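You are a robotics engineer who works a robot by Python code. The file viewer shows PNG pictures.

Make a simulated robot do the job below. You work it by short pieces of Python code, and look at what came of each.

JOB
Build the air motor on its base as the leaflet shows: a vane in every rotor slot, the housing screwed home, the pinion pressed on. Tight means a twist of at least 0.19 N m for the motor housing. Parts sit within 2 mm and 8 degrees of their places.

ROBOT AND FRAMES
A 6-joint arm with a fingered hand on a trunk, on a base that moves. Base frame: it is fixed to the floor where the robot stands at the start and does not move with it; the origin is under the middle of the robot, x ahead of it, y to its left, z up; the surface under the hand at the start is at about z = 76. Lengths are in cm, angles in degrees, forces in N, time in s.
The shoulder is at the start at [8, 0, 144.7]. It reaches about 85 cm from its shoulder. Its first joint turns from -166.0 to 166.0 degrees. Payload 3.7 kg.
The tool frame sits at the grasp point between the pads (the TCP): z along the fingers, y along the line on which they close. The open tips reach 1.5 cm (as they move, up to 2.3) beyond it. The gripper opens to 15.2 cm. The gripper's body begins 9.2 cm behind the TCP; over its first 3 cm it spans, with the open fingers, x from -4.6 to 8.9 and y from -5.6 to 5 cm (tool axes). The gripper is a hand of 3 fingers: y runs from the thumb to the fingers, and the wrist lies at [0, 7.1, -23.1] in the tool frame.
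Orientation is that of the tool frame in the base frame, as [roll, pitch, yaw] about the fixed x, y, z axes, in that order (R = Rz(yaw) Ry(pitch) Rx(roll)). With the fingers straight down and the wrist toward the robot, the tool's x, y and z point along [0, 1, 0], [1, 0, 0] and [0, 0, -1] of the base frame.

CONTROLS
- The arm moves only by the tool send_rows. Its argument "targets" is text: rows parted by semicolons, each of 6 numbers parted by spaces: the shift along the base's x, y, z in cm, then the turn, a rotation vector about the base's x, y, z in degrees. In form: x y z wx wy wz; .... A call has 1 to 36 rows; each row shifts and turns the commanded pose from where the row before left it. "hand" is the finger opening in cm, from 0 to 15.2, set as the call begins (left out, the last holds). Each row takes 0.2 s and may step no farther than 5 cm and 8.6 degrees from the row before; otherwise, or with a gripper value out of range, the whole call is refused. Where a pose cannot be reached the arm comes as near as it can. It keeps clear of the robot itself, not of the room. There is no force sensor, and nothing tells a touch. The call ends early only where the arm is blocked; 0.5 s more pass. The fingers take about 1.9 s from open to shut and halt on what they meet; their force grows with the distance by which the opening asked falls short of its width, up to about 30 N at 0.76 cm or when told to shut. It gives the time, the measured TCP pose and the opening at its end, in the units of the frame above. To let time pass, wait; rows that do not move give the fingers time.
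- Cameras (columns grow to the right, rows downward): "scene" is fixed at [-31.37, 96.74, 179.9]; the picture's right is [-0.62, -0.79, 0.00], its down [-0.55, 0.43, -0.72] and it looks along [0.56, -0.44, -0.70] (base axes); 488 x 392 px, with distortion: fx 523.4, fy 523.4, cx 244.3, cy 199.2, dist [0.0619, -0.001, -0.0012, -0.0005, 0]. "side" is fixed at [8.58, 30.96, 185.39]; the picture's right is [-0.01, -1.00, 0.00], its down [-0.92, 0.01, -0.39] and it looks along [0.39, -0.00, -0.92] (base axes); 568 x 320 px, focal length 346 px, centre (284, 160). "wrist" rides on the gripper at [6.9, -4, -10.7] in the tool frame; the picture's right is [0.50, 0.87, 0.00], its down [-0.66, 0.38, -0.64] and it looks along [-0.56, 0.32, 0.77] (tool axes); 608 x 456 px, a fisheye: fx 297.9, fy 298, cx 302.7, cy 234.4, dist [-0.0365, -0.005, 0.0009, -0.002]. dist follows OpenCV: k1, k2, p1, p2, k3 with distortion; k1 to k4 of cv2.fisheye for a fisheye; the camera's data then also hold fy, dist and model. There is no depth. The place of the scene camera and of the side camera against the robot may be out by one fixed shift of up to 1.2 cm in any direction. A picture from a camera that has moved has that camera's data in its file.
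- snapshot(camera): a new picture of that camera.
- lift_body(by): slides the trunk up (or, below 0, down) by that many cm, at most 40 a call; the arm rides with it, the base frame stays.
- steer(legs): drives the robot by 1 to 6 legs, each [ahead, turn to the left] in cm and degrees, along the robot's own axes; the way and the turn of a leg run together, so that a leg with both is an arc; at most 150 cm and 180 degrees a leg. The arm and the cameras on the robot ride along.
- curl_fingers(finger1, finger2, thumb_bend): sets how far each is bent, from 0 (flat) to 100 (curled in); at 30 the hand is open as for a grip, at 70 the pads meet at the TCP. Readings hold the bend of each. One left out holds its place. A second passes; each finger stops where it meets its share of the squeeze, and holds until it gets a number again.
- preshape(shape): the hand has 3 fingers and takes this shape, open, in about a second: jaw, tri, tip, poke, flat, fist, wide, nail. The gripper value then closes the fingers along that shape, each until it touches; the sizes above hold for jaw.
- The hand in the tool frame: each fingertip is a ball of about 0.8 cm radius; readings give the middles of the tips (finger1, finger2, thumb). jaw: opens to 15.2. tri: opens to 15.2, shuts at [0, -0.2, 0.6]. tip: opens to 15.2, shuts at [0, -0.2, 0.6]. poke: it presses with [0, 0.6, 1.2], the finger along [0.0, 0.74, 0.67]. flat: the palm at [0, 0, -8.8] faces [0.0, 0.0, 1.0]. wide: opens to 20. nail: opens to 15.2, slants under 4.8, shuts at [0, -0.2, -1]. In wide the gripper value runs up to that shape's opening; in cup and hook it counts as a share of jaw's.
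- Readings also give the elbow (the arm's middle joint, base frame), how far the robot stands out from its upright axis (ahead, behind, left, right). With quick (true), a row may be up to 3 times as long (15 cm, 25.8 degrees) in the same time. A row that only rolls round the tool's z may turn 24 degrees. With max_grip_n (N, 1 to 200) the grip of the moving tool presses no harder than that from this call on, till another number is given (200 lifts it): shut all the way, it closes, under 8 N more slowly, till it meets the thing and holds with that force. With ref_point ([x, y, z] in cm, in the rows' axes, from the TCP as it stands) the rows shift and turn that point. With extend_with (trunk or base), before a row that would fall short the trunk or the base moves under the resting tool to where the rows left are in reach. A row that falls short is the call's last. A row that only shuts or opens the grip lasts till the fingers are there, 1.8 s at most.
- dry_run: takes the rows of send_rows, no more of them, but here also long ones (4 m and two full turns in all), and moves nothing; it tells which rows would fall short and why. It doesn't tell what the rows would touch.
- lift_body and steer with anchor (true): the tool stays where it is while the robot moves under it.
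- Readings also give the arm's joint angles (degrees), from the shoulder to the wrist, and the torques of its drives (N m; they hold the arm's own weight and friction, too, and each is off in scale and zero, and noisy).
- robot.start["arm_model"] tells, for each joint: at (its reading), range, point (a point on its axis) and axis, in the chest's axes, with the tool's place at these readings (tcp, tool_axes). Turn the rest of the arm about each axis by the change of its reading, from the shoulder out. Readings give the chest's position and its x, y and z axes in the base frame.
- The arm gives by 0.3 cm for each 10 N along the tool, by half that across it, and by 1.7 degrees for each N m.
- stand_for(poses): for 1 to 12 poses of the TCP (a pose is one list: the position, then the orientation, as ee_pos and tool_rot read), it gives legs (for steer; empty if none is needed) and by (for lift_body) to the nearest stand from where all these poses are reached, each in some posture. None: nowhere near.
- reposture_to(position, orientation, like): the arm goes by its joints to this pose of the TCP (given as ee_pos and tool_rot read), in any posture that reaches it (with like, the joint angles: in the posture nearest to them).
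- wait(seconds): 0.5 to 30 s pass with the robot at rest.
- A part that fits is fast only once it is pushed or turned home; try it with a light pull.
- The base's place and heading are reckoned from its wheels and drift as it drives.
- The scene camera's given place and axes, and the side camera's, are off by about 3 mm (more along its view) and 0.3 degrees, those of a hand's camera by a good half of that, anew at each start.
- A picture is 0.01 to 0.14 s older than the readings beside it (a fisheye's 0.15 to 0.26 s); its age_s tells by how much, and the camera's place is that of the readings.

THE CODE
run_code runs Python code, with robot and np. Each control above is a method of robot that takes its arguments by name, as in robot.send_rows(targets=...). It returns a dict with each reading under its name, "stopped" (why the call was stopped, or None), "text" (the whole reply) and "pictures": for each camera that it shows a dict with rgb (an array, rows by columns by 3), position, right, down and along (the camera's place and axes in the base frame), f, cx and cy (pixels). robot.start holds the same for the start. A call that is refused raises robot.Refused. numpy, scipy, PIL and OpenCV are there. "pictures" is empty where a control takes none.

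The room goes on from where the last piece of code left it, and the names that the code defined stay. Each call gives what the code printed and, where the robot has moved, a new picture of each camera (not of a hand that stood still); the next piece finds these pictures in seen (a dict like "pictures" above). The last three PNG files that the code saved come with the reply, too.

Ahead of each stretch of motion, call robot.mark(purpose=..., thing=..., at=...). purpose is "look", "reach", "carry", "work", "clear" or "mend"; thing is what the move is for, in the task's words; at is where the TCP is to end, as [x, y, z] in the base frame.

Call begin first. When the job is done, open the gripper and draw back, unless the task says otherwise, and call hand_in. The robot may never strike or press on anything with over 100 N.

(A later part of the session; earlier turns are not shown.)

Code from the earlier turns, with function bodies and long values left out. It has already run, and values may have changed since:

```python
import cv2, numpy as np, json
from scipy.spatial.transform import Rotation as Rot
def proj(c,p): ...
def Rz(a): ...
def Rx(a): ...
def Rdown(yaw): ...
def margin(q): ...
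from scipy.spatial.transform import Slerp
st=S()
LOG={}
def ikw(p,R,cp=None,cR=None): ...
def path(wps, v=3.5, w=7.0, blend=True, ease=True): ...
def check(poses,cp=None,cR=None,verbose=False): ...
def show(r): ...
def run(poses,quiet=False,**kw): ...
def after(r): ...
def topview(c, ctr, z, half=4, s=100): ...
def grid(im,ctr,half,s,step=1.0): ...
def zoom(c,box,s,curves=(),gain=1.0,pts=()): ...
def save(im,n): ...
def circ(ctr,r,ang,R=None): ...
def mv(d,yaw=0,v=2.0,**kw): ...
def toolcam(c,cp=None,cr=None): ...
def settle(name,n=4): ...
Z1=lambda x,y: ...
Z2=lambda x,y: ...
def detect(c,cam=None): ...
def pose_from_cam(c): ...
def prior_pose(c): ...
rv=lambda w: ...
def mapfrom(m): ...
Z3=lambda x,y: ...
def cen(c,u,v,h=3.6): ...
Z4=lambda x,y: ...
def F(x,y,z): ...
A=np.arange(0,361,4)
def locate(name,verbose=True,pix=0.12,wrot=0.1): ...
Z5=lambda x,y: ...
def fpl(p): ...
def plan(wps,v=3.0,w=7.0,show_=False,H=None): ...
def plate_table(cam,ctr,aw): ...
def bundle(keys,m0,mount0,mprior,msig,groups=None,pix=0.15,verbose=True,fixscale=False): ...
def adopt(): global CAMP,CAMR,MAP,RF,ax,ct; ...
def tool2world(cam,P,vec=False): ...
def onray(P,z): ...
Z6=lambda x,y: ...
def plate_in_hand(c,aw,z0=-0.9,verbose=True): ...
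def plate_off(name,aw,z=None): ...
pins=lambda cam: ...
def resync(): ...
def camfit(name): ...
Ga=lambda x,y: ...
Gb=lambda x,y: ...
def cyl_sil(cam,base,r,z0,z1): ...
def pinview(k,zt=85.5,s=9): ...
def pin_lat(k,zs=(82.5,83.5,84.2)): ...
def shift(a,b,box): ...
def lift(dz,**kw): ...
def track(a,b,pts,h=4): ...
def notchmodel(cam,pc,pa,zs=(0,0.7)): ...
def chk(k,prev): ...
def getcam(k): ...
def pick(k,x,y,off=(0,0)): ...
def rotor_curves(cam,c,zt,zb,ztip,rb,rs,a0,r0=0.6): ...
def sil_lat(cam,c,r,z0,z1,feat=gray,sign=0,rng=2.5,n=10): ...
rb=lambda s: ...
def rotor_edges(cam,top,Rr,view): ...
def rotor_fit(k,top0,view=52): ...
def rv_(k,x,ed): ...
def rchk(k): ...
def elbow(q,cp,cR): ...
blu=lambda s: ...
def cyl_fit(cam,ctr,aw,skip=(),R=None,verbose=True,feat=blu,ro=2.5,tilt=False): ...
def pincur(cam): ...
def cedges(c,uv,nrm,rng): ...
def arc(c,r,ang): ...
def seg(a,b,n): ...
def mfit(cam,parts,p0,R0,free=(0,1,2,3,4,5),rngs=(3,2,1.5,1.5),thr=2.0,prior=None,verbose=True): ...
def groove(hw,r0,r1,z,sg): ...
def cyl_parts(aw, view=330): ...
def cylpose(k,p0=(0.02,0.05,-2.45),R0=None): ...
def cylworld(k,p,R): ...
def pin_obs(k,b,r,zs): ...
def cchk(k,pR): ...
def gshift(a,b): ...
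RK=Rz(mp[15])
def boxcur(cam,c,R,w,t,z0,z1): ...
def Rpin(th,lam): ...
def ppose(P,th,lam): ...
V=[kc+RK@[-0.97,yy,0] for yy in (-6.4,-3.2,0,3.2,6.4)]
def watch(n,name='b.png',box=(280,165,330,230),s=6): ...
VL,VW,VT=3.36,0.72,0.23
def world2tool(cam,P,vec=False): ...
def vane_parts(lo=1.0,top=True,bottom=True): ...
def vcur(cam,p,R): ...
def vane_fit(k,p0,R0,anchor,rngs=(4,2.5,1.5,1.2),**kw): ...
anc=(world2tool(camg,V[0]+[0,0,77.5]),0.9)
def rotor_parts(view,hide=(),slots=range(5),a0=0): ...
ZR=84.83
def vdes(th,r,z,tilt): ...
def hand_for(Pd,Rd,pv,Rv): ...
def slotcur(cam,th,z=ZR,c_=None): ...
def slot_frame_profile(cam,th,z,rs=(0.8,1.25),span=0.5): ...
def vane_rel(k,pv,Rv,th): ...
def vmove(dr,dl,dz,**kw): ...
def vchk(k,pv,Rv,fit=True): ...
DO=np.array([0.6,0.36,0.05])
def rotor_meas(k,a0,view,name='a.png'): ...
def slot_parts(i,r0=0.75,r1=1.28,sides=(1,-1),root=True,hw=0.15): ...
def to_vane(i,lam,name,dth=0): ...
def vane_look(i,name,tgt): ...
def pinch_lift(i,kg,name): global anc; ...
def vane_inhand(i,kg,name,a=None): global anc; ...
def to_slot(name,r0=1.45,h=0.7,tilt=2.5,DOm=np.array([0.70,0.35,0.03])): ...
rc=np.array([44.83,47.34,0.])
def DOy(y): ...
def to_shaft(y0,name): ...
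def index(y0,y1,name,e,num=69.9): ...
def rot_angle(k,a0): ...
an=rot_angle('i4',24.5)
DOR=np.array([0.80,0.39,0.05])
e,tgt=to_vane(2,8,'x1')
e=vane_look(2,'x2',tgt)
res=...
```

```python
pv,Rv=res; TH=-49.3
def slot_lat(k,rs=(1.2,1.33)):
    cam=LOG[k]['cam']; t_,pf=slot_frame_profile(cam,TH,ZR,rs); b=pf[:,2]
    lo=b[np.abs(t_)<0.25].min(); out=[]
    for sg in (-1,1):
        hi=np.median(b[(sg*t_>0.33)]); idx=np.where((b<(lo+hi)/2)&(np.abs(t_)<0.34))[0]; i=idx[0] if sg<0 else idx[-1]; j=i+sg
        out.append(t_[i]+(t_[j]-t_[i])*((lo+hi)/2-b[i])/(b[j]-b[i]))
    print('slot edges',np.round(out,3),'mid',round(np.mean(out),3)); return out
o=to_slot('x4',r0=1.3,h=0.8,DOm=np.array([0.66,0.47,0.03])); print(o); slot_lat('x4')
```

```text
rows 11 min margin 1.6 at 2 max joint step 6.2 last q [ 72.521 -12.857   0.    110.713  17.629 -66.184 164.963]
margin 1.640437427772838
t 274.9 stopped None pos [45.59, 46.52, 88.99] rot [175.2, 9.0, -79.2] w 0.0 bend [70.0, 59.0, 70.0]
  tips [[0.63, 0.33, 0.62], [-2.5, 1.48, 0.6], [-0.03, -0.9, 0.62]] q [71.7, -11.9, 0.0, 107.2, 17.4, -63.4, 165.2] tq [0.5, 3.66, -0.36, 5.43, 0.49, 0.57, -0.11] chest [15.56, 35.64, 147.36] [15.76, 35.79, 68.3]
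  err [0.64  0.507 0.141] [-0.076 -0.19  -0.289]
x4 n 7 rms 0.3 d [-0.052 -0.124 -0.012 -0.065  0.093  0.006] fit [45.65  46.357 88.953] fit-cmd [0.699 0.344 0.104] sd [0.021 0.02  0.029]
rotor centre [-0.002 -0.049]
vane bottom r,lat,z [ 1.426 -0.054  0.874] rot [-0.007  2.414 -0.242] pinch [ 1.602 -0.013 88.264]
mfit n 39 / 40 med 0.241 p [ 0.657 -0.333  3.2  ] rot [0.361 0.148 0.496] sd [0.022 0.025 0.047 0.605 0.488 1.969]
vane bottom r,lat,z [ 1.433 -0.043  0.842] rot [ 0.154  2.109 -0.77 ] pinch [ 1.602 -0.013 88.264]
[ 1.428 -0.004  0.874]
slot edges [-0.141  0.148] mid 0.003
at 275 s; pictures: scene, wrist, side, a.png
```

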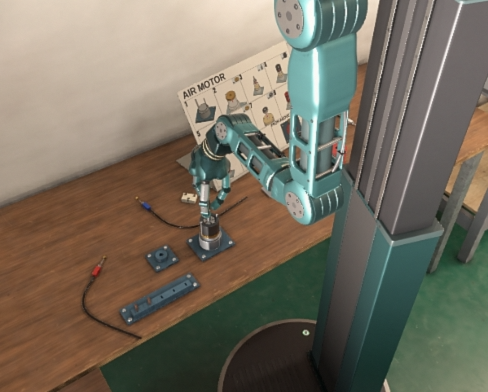

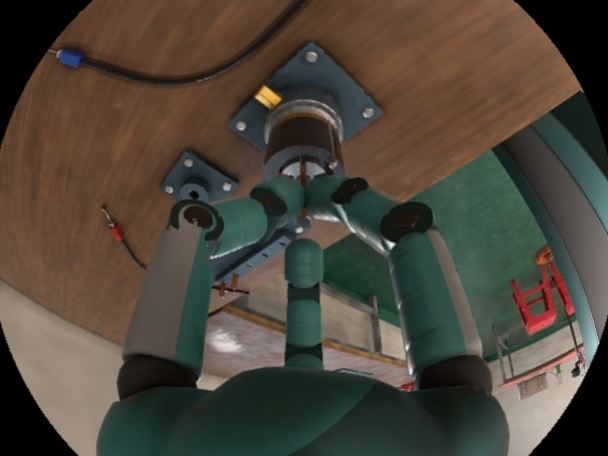

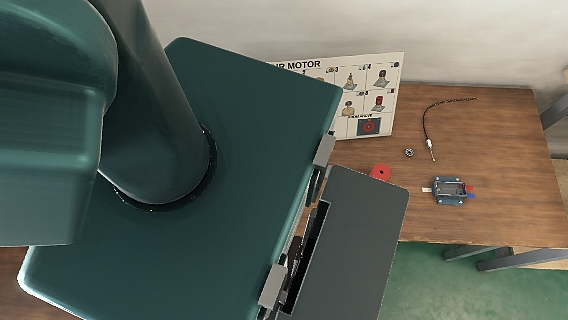

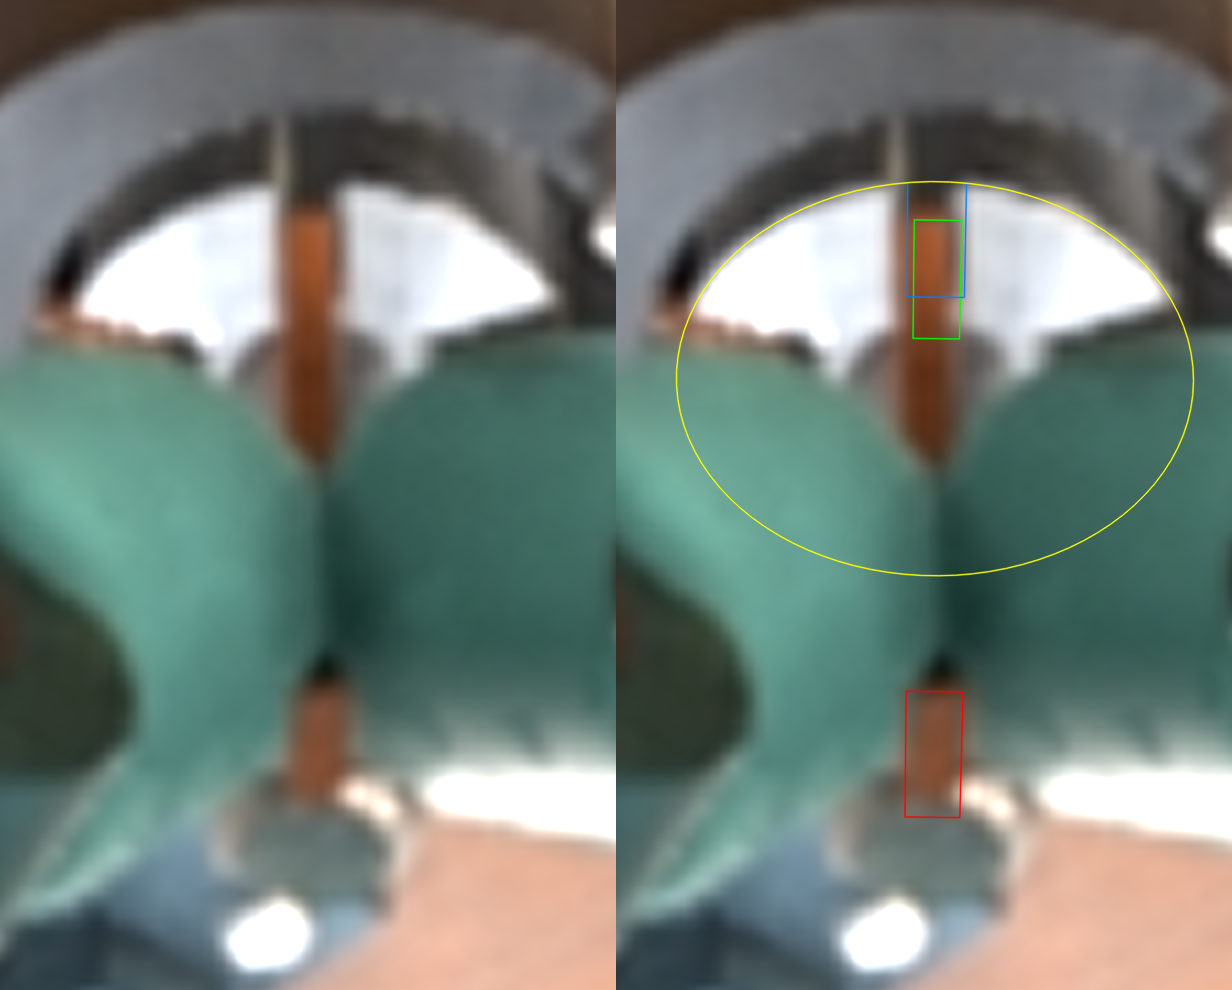

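```python
def orange_u(k,v0,v1,u0=296,u1=312):
    im=LOG[k]['f32'][v0:v1,u0:u1]; o=np.clip(im[...,0]-0.5*(im[...,1]+im[...,2])-6,0,None).mean(0); o=np.clip(o-0.25*o.max(),0,None)
    return (o*np.arange(u0,u1)).sum()/o.sum()
def vane_update(k,pv,Rv):
    t=toolcam(LOG[k]); foot=pv+Rv@[VW/2,0,0.45]; top=pv+Rv@[0.05,0,VL]; d=[]
    for P,h in ((foot,3),(top,2)):
        u=proj(t,P); uo=orange_u(k,int(round(u[1]))-h,int(round(u[1]))+h+1); g=(proj(t,P+0.1*Rv[:,1])-u)[0]/0.1; d.append((uo-u[0])/g)
    al=-np.degrees((d[1]-d[0])/(VL-0.45)); Rn=Rv@Rx(al); pn=pv+Rv[:,1]*(d[0]+np.radians(al)*0.45)
    print('vane update: foot',round(d[0],3),'top',round(d[1],3)); return pn,Rn
pv,Rv=vane_update('x4',pv,Rv); vane_rel('x4',pv,Rv,TH)
r=vmove(-0.2,0.0,-0.66)
o=vchk('x5',pv,Rv,fit=False); pv,Rv=vane_update('x5',pv,Rv); vane_rel('x5',pv,Rv,TH); slot_lat('x5',(1.0,1.3))
```

```text
vane update: foot 0.053 top -0.015
vane bottom r,lat,z [1.426 0.01  0.874] rot [ 1.338  2.411 -0.27 ] pinch [ 1.602 -0.013 88.264]
t 276.1 stopped None pos [45.44, 46.5, 88.31] rot [175.2, 9.0, -79.2] w 0.0 bend [70.0, 59.0, 70.0]
  tips [[0.63, 0.33, 0.62], [-2.5, 1.48, 0.6], [-0.03, -0.9, 0.62]] q [71.4, -12.1, 0.0, 106.0, 17.5, -61.9, 165.0] tq [0.52, 3.6, -0.22, 5.37, 0.5, 0.53, -0.11] chest [15.58, 35.64, 147.36] [15.76, 35.79, 68.3]
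  err [0.62  0.336 0.121] [-0.076 -0.19  -0.289]
x5 n 6 rms 0.28 d [-0.105 -0.098 -0.056 -0.088  0.038 -0.032] fit [45.481 46.508 88.309] fit-cmd [0.661 0.344 0.12 ] sd [0.024 0.021 0.031]
rotor centre [-0.013 -0.042]
vane bottom r,lat,z [ 1.204 -0.017  0.23 ] rot [ 1.37   2.362 -0.261] pinch [ 1.377 -0.042 87.62 ]
vane update: foot 0.012 top 0.002
vane bottom r,lat,z [ 1.204 -0.003  0.231] rot [ 1.578  2.362 -0.266] pinch [ 1.377 -0.042 87.62 ]
slot edges [-0.136  0.139] mid 0.002
at 277 s; pictures: scene, wrist, side, a.png
```

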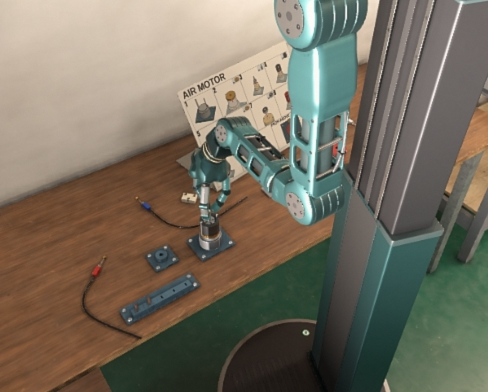

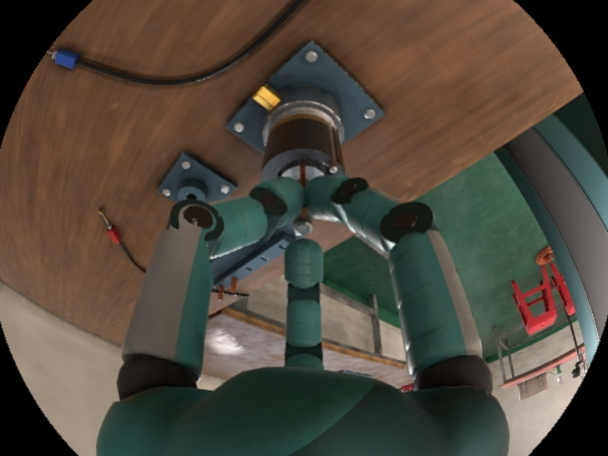

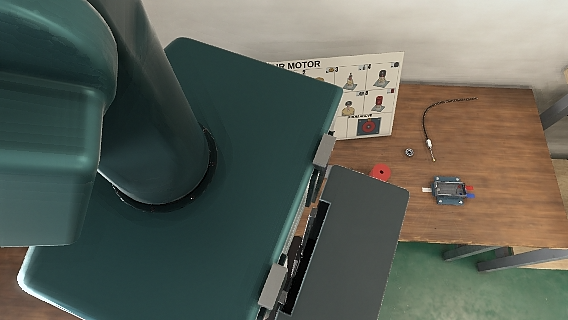

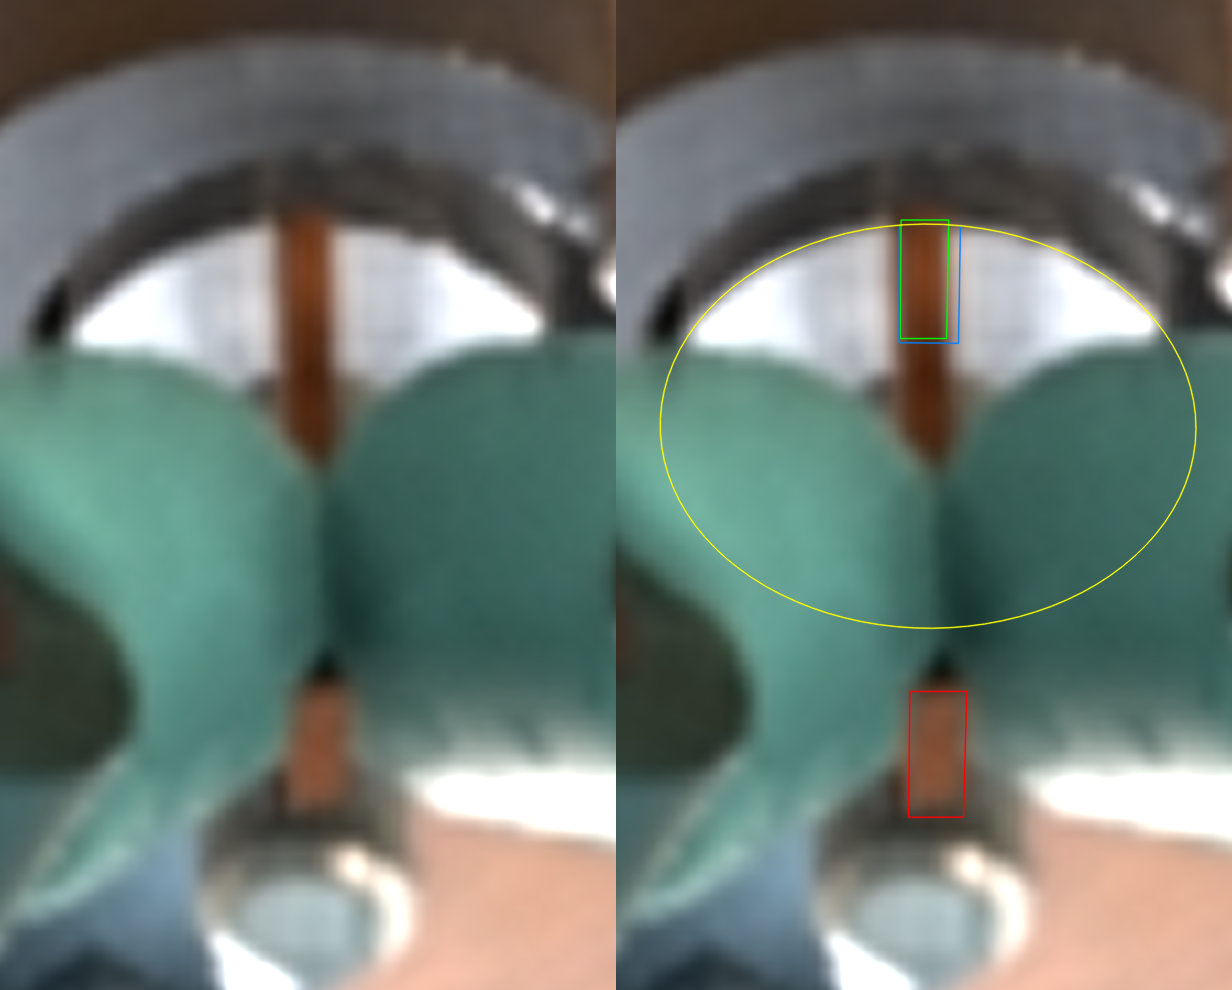

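```python
def insert(k0,name,dr=-0.03,dl=0.0,zrel=86.22):
    r=vmove(0.0,dl,-0.5)
    o=vchk(name+'a',pv,Rv,fit=False); sh=shift(k0,name+'a',(298,200,313,217)); print(o,'top shift',sh)
    if sh is None or abs(sh[1])>0.8 or o[2]>-0.12: print('HOLD'); return False
    z=tool2world(LOG[name+'a']['cam'],[0.38,-0.22,0.62])[2]
    r=vmove(dr+(1.17-o[0])*0.7,0.02,zrel-z)
    o=vchk(name+'b',pv,Rv,fit=False); sh=shift(k0,name+'b',(298,200,313,217)); print(o,'top shift',sh)
    if sh is None or abs(sh[1])>1.2: print('HOLD'); return False
    robot.mark(purpose='clear',thing='vane',at=list(np.round(st.p+DO,1)))
    r=robot.curl_fingers(finger1=68.0,thumb_bend=66); after(r)
    c=settle(name+'c'); cam=locate(name+'c')
    save(zoom(cam,(265,150,345,270),8,(),2.2),'b.png'); return True
ok=insert('x5','x6')
```

```text
t 277.3 stopped None pos [45.5, 46.62, 87.71] rot [175.2, 9.0, -79.2] w 0.0 bend [70.0, 59.0, 70.0]
  tips [[0.63, 0.33, 0.62], [-2.5, 1.48, 0.6], [-0.03, -0.9, 0.62]] q [71.3, -12.0, 0.0, 104.8, 17.6, -60.8, 164.7] tq [0.62, 3.52, -0.27, 5.34, 0.52, 0.57, -0.13] chest [15.59, 35.64, 147.36] [15.76, 35.79, 68.3]
  err [0.68  0.456 0.021] [-0.076 -0.19  -0.289]
x6a n 5 rms 0.3 d [-0.066  0.001 -0.021 -0.199  0.037  0.016] fit [45.506 46.597 87.776] fit-cmd [0.686 0.433 0.087] sd [0.021 0.021 0.037]
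rotor centre [-0.05   0.005]
vane bottom r,lat,z [ 1.157  0.067 -0.302] rot [ 1.448  2.287 -0.213] pinch [ 1.327  0.034 87.088]
[ 1.207  0.061 -0.302] top shift [ 0.33 -0.37]
t 278.7 stopped None pos [45.36, 46.59, 86.97] rot [175.2, 9.0, -79.2] w 0.0 bend [70.0, 59.0, 70.0]
  tips [[0.63, 0.33, 0.62], [-2.5, 1.48, 0.6], [-0.03, -0.9, 0.62]] q [71.0, -12.0, 0.0, 102.7, 17.8, -58.8, 164.4] tq [-0.36, 3.51, -0.42, 5.34, 0.47, 0.57, -0.13] chest [15.57, 35.64, 147.36] [15.76, 35.79, 68.3]
  err [0.561 0.37  0.15 ] [-0.076 -0.19  -0.289]
x6b n 5 rms 0.25 d [-0.043  0.059 -0.079 -0.291  0.111  0.041] fit [45.448 46.717 86.889] fit-cmd [0.649 0.498 0.068] sd [0.022 0.018 0.035]
rotor centre [-0.012  0.08 ]
vane bottom r,lat,z [ 1.029  0.099 -1.189] rot [ 1.407  2.271 -0.224] pinch [ 1.198  0.068 86.201]
[ 1.041  0.019 -1.189] top shift [ 0.44 -0.06]
t 280.5 stopped None pos [45.36, 46.6, 86.98] rot [175.2, 9.0, -79.2] w 0.72 bend [69.0, 59.0, 66.0]
  tips [[0.74, 0.48, 0.78], [-2.5, 1.48, 0.6], [-0.03, -1.62, 0.59]] q [71.0, -12.0, 0.0, 102.8, 17.8, -58.8, 164.4] tq [0.13, 3.82, -0.21, 5.34, 0.39, 0.51, -0.09] chest [15.58, 35.64, 147.36] [15.76, 35.79, 68.3]
x6c n 4 rms 0.26 d [-0.054  0.05  -0.088 -0.236  0.096  0.054] fit [45.437 46.709 86.88 ] fit-cmd [0.638 0.49  0.06 ] sd [0.022 0.021 0.036]
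at 281 s; pictures: scene, wrist, side, a.png, b.png
```

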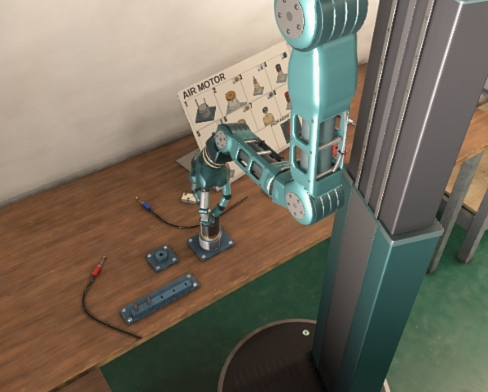

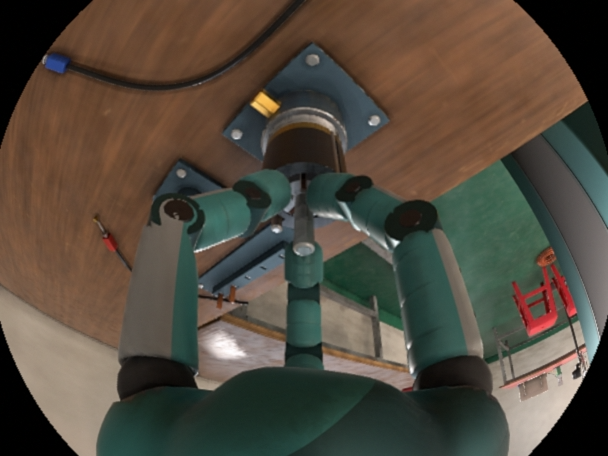

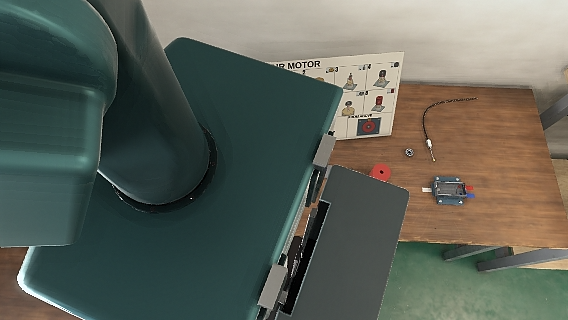

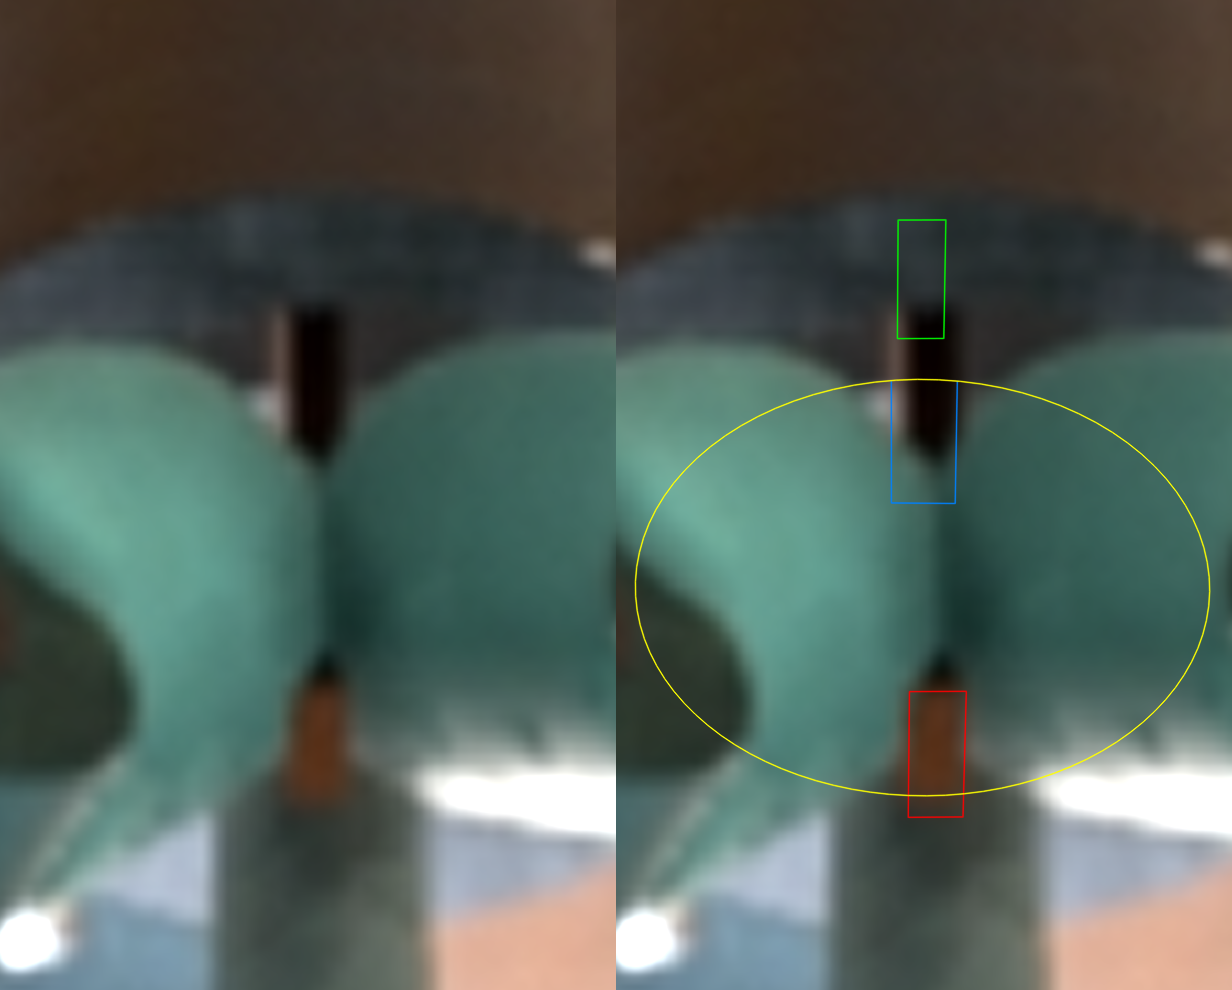

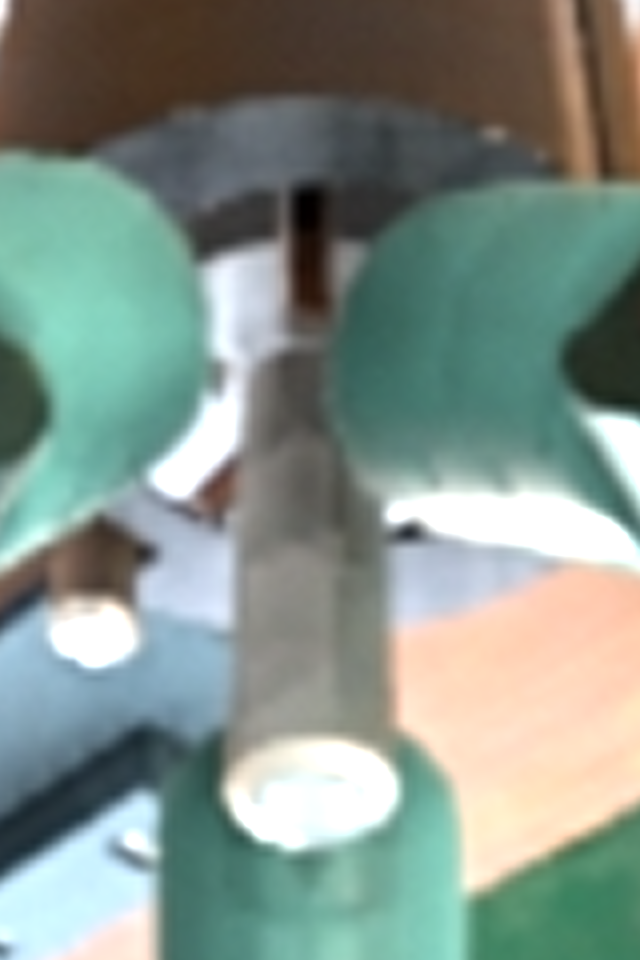

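```python
show(st.r)
```

```text
t 281.0 stopped None pos [45.35, 46.6, 86.98] rot [175.2, 9.0, -79.2] w 0.96 bend [68.0, 59.0, 66.0]
  tips [[1.0, 0.61, 0.63], [-2.5, 1.48, 0.6], [-0.03, -1.62, 0.59]] q [71.0, -12.0, 0.0, 102.8, 17.8, -58.8, 164.4] tq [0.11, 3.92, -0.54, 5.37, 0.37, 0.44, -0.09] chest [15.58, 35.63, 147.36] [15.76, 35.79, 68.3]
at 281 s; pictures: none, as the robot has not moved
```

```python
rc=np.array([44.82,47.33,0.])
def DOy(y): return np.array([np.interp(y,[-76,-51,21],v) for v in ([0.72,0.69,0.65],[0.42,0.36,0.32],[0.05,0.0,-0.04])])
e=to_shaft(-76,'i5')
if np.linalg.norm(e[:2])<0.16: cam=index(-76,25,'i6',e); an=rot_angle('i6',24)
```

```text
t 282.2 stopped None pos [44.69, 47.37, 87.31] rot [179.9, -0.1, -76.2] w 0.95 bend [68.0, 59.0, 66.0]
  tips [[1.1, 0.53, 0.59], [-2.5, 1.48, 0.6], [-0.03, -1.62, 0.59]] q [60.8, -17.3, 0.0, 107.5, 5.1, -50.5, 171.8] tq [-0.61, 2.15, -0.32, 5.62, -0.02, 0.71, -0.04] chest [15.62, 35.63, 147.36] [15.76, 35.79, 68.3]
  err [0.59 0.46 0.16] [-0.121  0.073 -0.2  ]
i5 n 5 rms 0.17 d [-0.138 -0.125 -0.039 -0.031  0.069  0.077] fit [44.755 47.282 87.264] fit-cmd [0.655 0.372 0.114] sd [0.019 0.017 0.024]
centre [-0.065 -0.049 86.664]
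t 283.7 stopped None pos [44.74, 47.36, 87.31] rot [-179.9, -0.1, -76.2] w 0.27 bend [68.0, 67.0, 70.0]
  tips [[0.92, 0.45, 0.77], [-1.11, 0.74, 0.76], [-0.01, -1.01, 0.66]] q [60.8, -17.2, 0.0, 107.4, 5.2, -50.4, 171.7] tq [0.07, 1.03, -0.12, 5.08, 0.19, 0.48, -0.08] chest [15.58, 35.63, 147.36] [15.76, 35.79, 68.3]
margin 5.182576095068185
t 286.4 stopped None pos [44.76, 47.42, 87.41] rot [179.8, 0.0, 25.0] w 0.92 bend [67.0, 69.0, 68.0]
  tips [[1.27, 0.86, 0.53], [-0.92, 0.45, 0.56], [0.06, -1.28, 0.67]] q [72.4, -0.9, 0.0, 92.7, 36.4, -109.5, 67.9] tq [-0.25, 7.83, -0.34, 4.69, 0.81, -0.22, -0.16] chest [15.58, 35.62, 147.36] [15.76, 35.79, 68.3]
  err [0.59 0.41 0.17] [-0.181 -0.085 -0.   ]
t 287.3 stopped None pos [44.79, 47.45, 87.43] rot [179.8, 0.1, 24.9] w 1.28 bend [66.0, 59.0, 66.0]
  tips [[1.45, 0.8, 0.63], [-2.47, 1.52, 0.52], [-0.01, -1.58, 0.62]] q [72.3, -0.9, 0.0, 92.7, 36.4, -109.5, 68.1] tq [0.07, 6.99, -0.39, 4.75, 0.71, -0.24, -0.09] chest [15.59, 35.64, 147.36] [15.76, 35.79, 68.3]
i6 n 6 rms 0.19 d [-0.136 -0.192 -0.045  0.067  0.057 -0.095] fit [44.814 47.316 87.395] fit-cmd [0.644 0.306 0.155] sd [0.019 0.02  0.02 ]
centre [-0.006 -0.015 86.795]
mfit n 42 / 42 med 0.189 p [44.842 47.382 84.83 ] rot [ 0.     0.    -6.708] sd [0.012 0.011 0.844]
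[ 0.022  0.052 84.83 ] 17.291712938741956
at 288 s; pictures: scene, wrist, side, b.png, a.png
```

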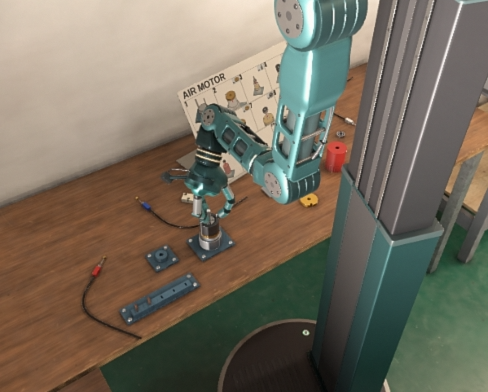

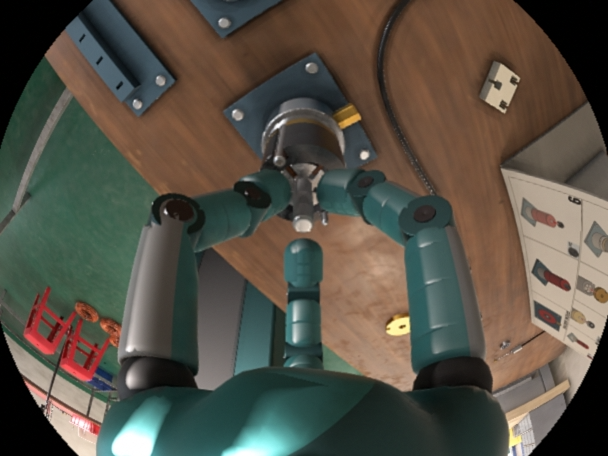

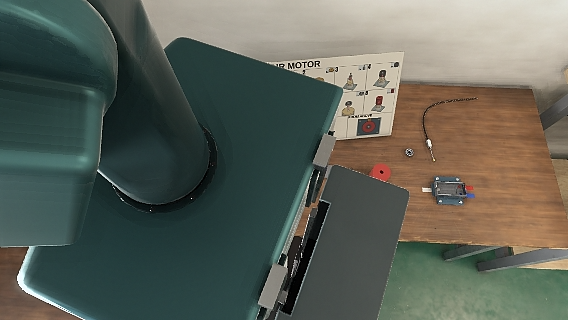

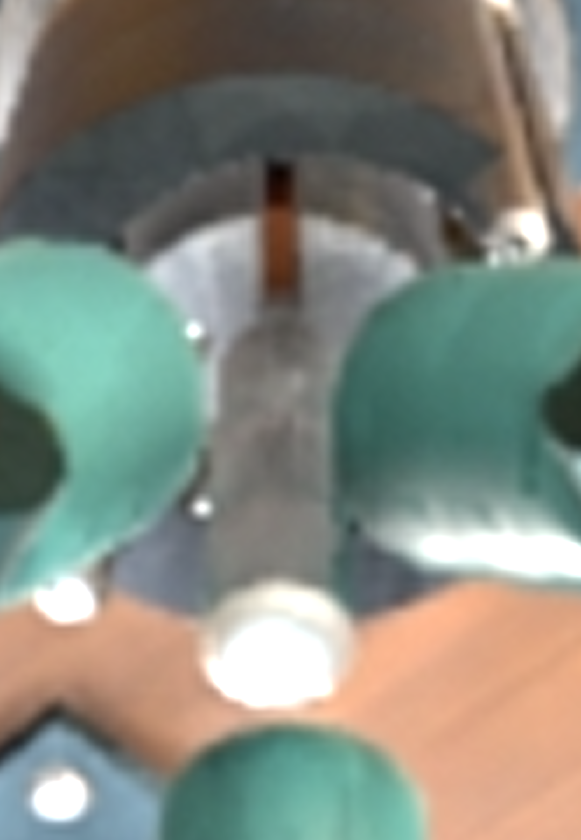

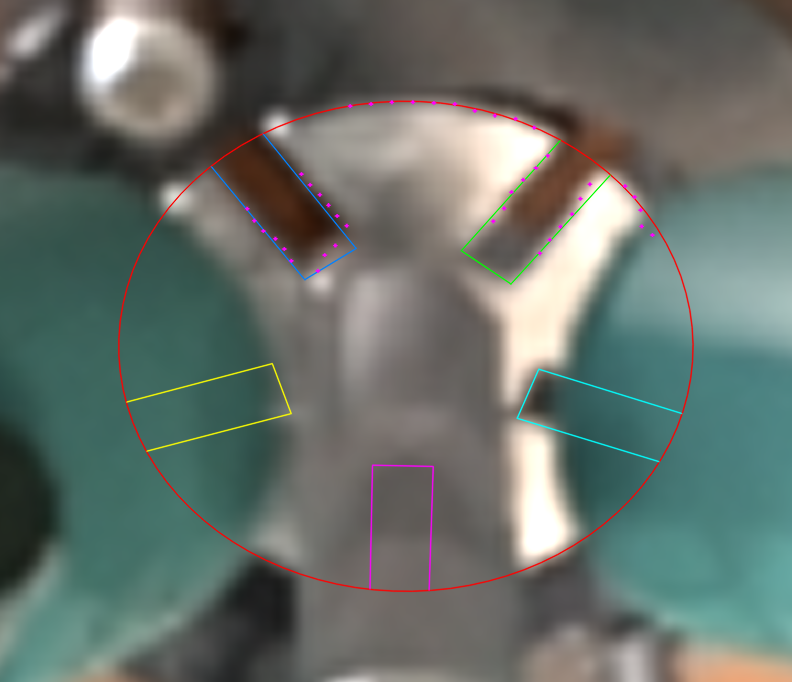

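```python
print([ (j['range']) for j in robot.start['arm_model']['joints']] if 'joints' in robot.start['arm_model'] else robot.start['arm_model'].keys())
for lam in (8,11,14,17):
    print('lean',lam,'A rack',[[round(margin(ikw(*ppose(V[i]+[0,0,z],-3.2,lam)))) for z in (79.5,82,85)] for i in (3,4)],'slot -54.7',[round(margin(ikw(*ppose(rc+[0,0,z]+Rz(-54.7)@[1.3,0,0],-54.7,lam+2.5))),1) for z in (86,88,90)])
for lam in (0,4,8,12,16):
    print('lean',lam,'B rack',[[round(margin(ikw(*ppose(V[i]+[0,0,z],176.8,lam)))) for z in (79.5,82,85)] for i in (3,4)],'slot -126.7',[round(margin(ikw(*ppose(rc+[0,0,z]+Rz(-126.7)@[1.3,0,0],-126.7,lam+2.5))),1) for z in (86,88,90)])
print(np.round(ikw(*ppose(V[4]+[0,0,79.5],176.8,10))),np.round(ikw(*ppose(rc+[0,0,88]+Rz(-126.7)@[1.3,0,0],-126.7,12.5))))
```

```text
dict_keys(['at', 'range', 'point', 'axis', 'slides', 'tcp', 'tool_axes'])
lean 8 A rack [[4, 2, 0], [-1, -3, -4]] slot -54.7 [np.float64(-0.6), np.float64(-1.7), np.float64(-2.8)]
lean 11 A rack [[7, 5, 2], [2, 0, -2]] slot -54.7 [np.float64(1.7), np.float64(0.3), np.float64(-1.0)]
lean 14 A rack [[10, 7, 4], [5, 3, 0]] slot -54.7 [np.float64(3.5), np.float64(1.9), np.float64(0.4)]
lean 17 A rack [[12, 9, 6], [8, 5, 2]] slot -54.7 [np.float64(5.0), np.float64(3.2), np.float64(1.5)]
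lean 0 B rack [[13, 3, -5], [-99, 10, -1]] slot -126.7 [np.float64(26.8), np.float64(23.4), np.float64(20.1)]
lean 4 B rack [[12, 3, -5], [-99, 9, -1]] slot -126.7 [np.float64(30.7), np.float64(27.3), np.float64(23.8)]
lean 8 B rack [[11, 4, -4], [10, 8, -1]] slot -126.7 [np.float64(35.1), np.float64(31.5), np.float64(27.9)]
lean 12 B rack [[12, 4, -4], [16, 8, -1]] slot -126.7 [np.float64(39.8), np.float64(36.1), np.float64(32.4)]
lean 16 B rack [[12, 5, -3], [18, 9, 0]] slot -126.7 [np.float64(40.3), np.float64(35.7), np.float64(31.2)]
[  6.  29.   0.  31.  -4. -96.   9.] [ 52. -15.   0. 109. -33. -81. -91.]
at 288 s; pictures: none, as the robot has not moved
```

```python
def to_vane(i,lam,name,dth=0):
    tgt=V[i]+RK@[0.12,0.06,0]+[0,0,79.5]
    p,R=ppose(tgt,-3.2+dth,lam); p=p-DOR
    robot.mark(purpose='reach',thing='vane %d'%(i+1),at=list(np.round(p+DOR,1)))
    p0=st.p.copy()
    ps=path([([p0[0],p0[1],89.7],Rz(-12)@st.R)],v=1.6,ease=False)
    sp,sR=st.p.copy(),st.R; st.p,st.R=ps[-1]
    mid=(np.array([p0[0],p0[1],89.9])*0.6+0.4*p); mid[2]=88.6
    Rm=Slerp([0,1],Rot.from_matrix([st.R,R]))(0.5).as_matrix()
    ps+=plan([(mid,Rm),(p+[0.2,-0.3,3.6],R),(p+[0,0,2.2],R)],v=3.5,w=8)
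    st.p,st.R=ps[-1]; ps+=path([(p,R)],v=0.9,ease=False); st.p,st.R=sp,sR
    print('margin',check(ps))
    r=run(ps)
    return vane_look(i,name,tgt),tgt
DOR=np.array([0.88,0.33,0.05])
e,tgt=to_vane(3,14,'y1')
```

```text
rows 9 min margin 5.8 at 7 max joint step 12.3 last q [ 21.574  -1.202   0.     82.064  19.757 -50.868 165.76 ]
margin 5.8044395225282415
t 291.0 stopped None pos [36.75, 70.22, 80.24] rot [173.0, 11.8, -34.0] w 1.27 bend [66.0, 59.0, 66.0]
  tips [[1.45, 0.8, 0.63], [-2.47, 1.52, 0.52], [-0.01, -1.58, 0.62]] q [21.7, 1.2, 0.0, 74.7, 21.1, -46.1, 163.3] tq [0.69, 7.78, -0.2, 5.26, 0.5, 0.4, -0.08] chest [15.58, 35.64, 147.36] [15.76, 35.79, 68.3]
  err [0.734 0.525 0.1  ] [-0.078 -0.302 -0.068]
y1 n 6 rms 0.21 d [-0.033 -0.133 -0.033 -0.066 -0.035  0.143] fit [36.82  70.101 80.337] fit-cmd [0.804 0.406 0.197] sd [0.009 0.007 0.011]
pinch-target [-0.077  0.07   0.149]
at 292 s; pictures: scene, wrist, side, b.png
```

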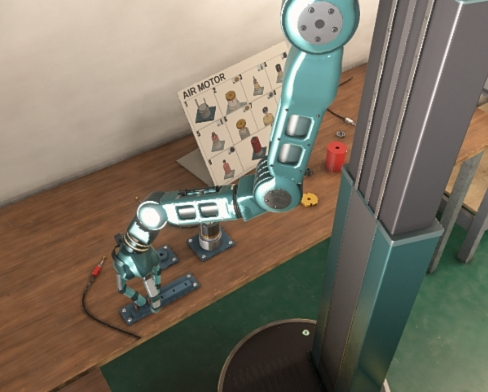

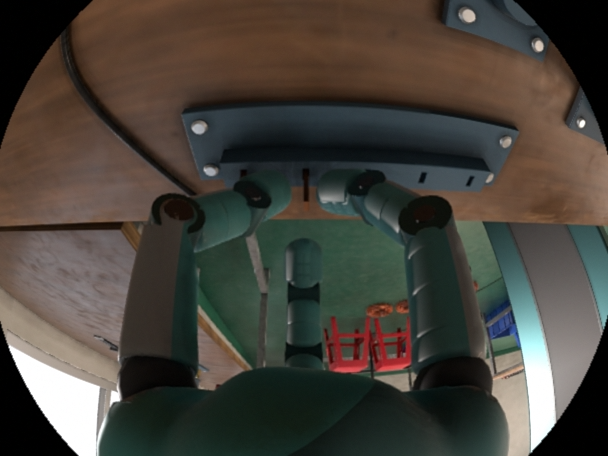

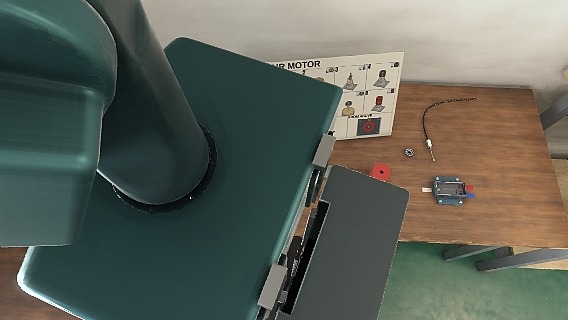

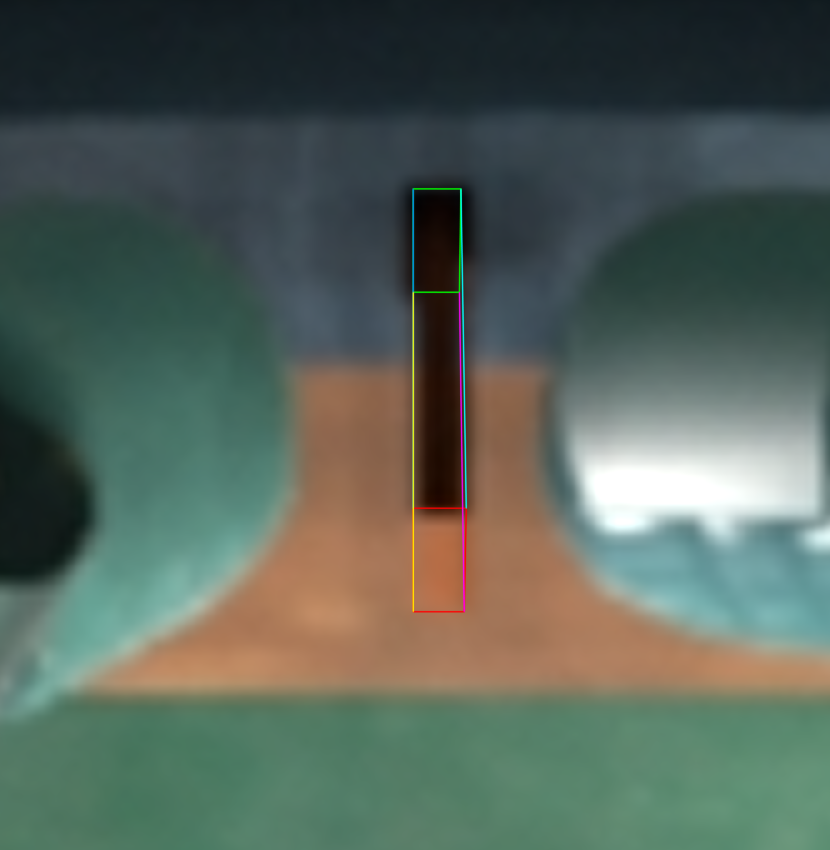

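```python
r=mv(RK@[0.07,-0.03,-0.15])
e=vane_look(3,'y2',tgt)
res=None
if abs(e[1])<0.09 and abs(e[0])<0.13: res=pinch_lift(3,'y2','y3')
```

```text
t 292.0 stopped None pos [36.63, 70.05, 80.16] rot [173.0, 11.8, -34.1] w 1.27 bend [66.0, 59.0, 66.0]
  tips [[1.45, 0.8, 0.63], [-2.47, 1.52, 0.52], [-0.01, -1.58, 0.62]] q [22.0, 1.3, 0.0, 74.0, 21.5, -45.7, 162.8] tq [0.68, 9.01, -0.44, 5.03, 0.5, 0.49, -0.11] chest [15.58, 35.64, 147.36] [15.76, 35.79, 68.3]
  err [0.546 0.388 0.17 ] [-0.078 -0.301 -0.168]
y2 n 7 rms 0.52 d [ 0.106 -0.064 -0.085 -0.192 -0.046  0.06 ] fit [36.896 70.036 80.12 ] fit-cmd [0.812 0.374 0.13 ] sd [0.009 0.007 0.01 ]
pinch-target [ 0.003  0.009 -0.068]
t 293.7 stopped None pos [36.65, 70.06, 80.17] rot [173.0, 11.7, -34.0] w 0.0 bend [70.0, 59.0, 70.0]
  tips [[0.72, 0.53, 0.62], [-2.47, 1.52, 0.52], [0.03, -0.81, 0.66]] q [22.0, 1.3, 0.0, 74.1, 21.5, -45.7, 162.8] tq [0.06, 8.7, -0.34, 4.88, 0.38, 0.37, -0.05] chest [15.58, 35.64, 147.36] [15.76, 35.79, 68.3]
tips [[0.72, 0.53, 0.62], [-2.47, 1.52, 0.52], [0.02, -0.89, 0.62]]
t 295.5 stopped None pos [36.65, 70.15, 82.2] rot [173.0, 11.8, -34.0] w 0.0 bend [70.0, 59.0, 70.0]
  tips [[0.86, 0.44, 0.56], [-2.47, 1.52, 0.52], [0.02, -0.89, 0.62]] q [21.8, -0.1, 0.0, 80.4, 19.8, -50.1, 165.3] tq [0.37, 7.67, -0.38, 5.18, 0.36, 0.34, -0.03] chest [15.58, 35.64, 147.36] [15.76, 35.79, 68.3]
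  err [0.566 0.488 0.21 ] [-0.078 -0.302 -0.068]
y3 n 6 rms 0.37 d [-0.047 -0.172 -0.012  0.011 -0.066  0.108] fit [36.775 70.027 82.123] fit-cmd [0.691 0.366 0.133] sd [0.013 0.012 0.013]
mfit n 40 / 40 med 0.14 p [ 1.138 -0.631  2.939] rot [ 1.174  1.964 -0.136] sd [0.083 0.05  0.209 0.926 1.076 2.224]
pinch in vane frame [-0.181  0.072  2.464]
world tilt [ 1.173 -2.353  0.103] bottom [ 0.202  0.017 78.96 ]
at 296 s; pictures: scene, wrist, side, b.png, a.png
```

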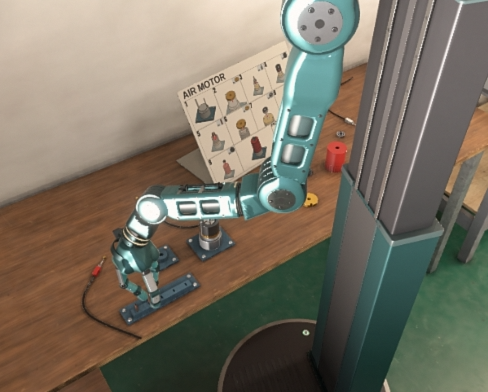

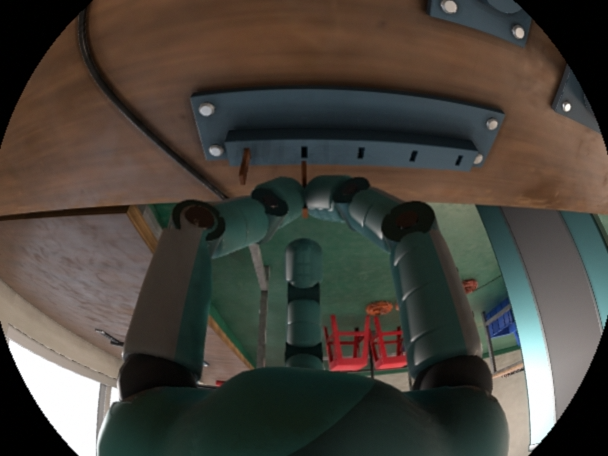

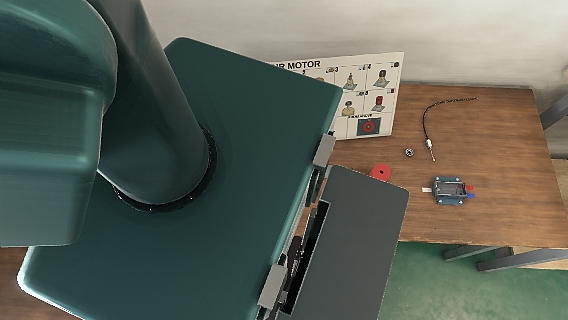

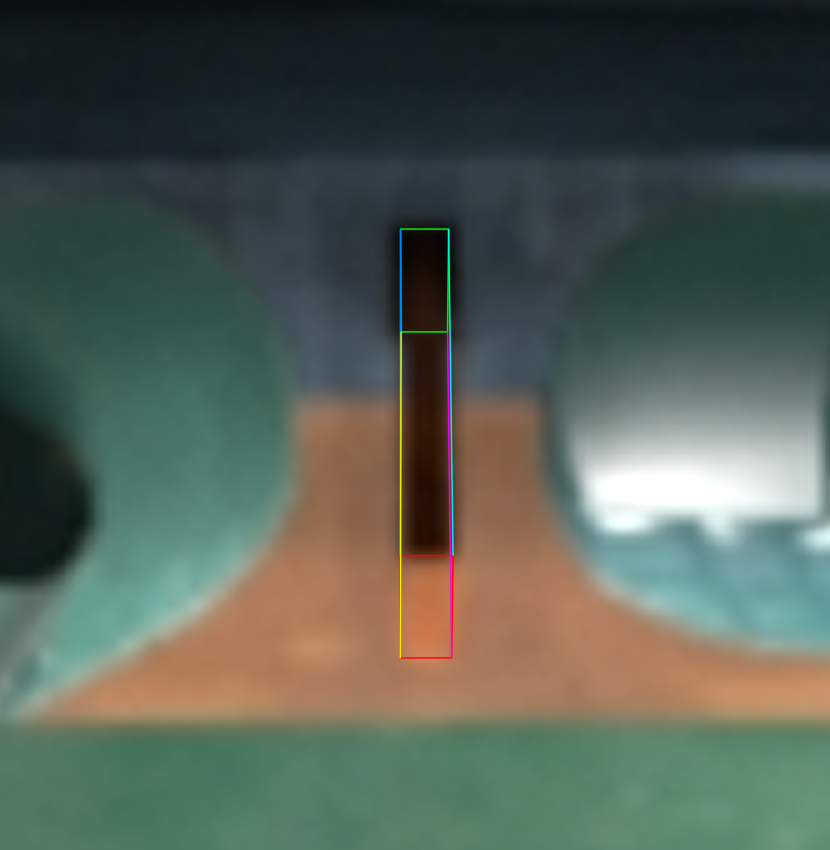

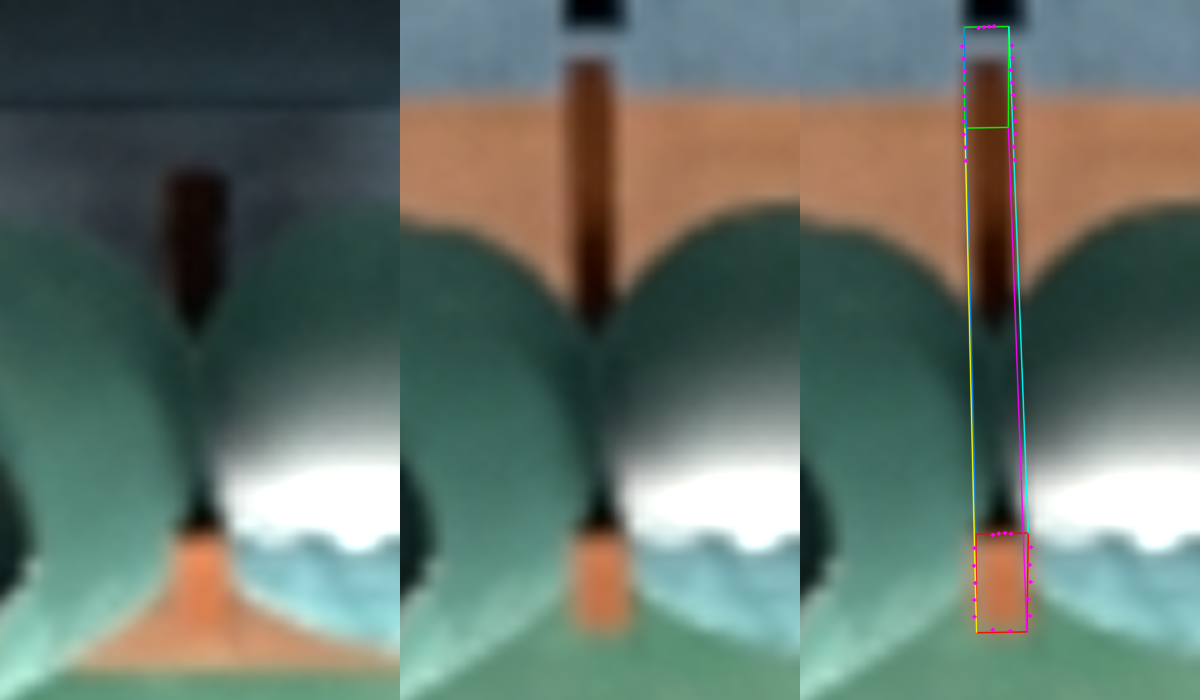

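```python
import inspect
t=toolcam(LOG['y3'])
p0,R0=res
out=[]
for dz in (0.15,0.25):
    pv_,Rv_,e,_=vane_fit('y3',p0+R0@[0,0,dz],R0,anc,rngs=(2,1.5,1.2))
    print('pinch in vane frame',Rv_.T@(np.array([0.39,-0.22,0.62])-pv_))
    cam=LOG['y3']['cam']
    Rw=np.array([tool2world(cam,Rv_[:,j],True) for j in range(3)]).T; print('world tilt',Rot.from_matrix(RK.T@Rw).as_rotvec(degrees=True),'bottom',tool2world(cam,pv_)-V[3])
    out.append((pv_,Rv_,e))
ims=[zoom(t,(285,150,325,225),10,(),2.2)]+[zoom(t,(285,150,325,225),10,vcur(t,p,R),2.2,pts=[e]) for p,R,e in out]
save(np.hstack(ims),'a.png')
```

```text
mfit n 40 / 40 med 0.094 p [ 1.287 -0.708  2.568] rot [-1.159 -1.27  -0.797] sd [0.05  0.031 0.123 0.624 0.696 1.607]
pinch in vane frame [-0.507  0.075  2.139]
world tilt [ 1.021 -0.663  0.948] bottom [ 0.451 -0.004 79.281]
mfit n 36 / 40 med 0.086 p [ 1.254 -0.689  2.254] rot [-1.694 -2.58  -0.121] sd [0.134 0.082 0.335 1.02  1.594 2.274]
pinch in vane frame [-0.592  0.063  1.811]
world tilt [1.034 0.731 0.23 ] bottom [ 0.488 -0.006 79.596]
at 296 s; pictures: a.png
```

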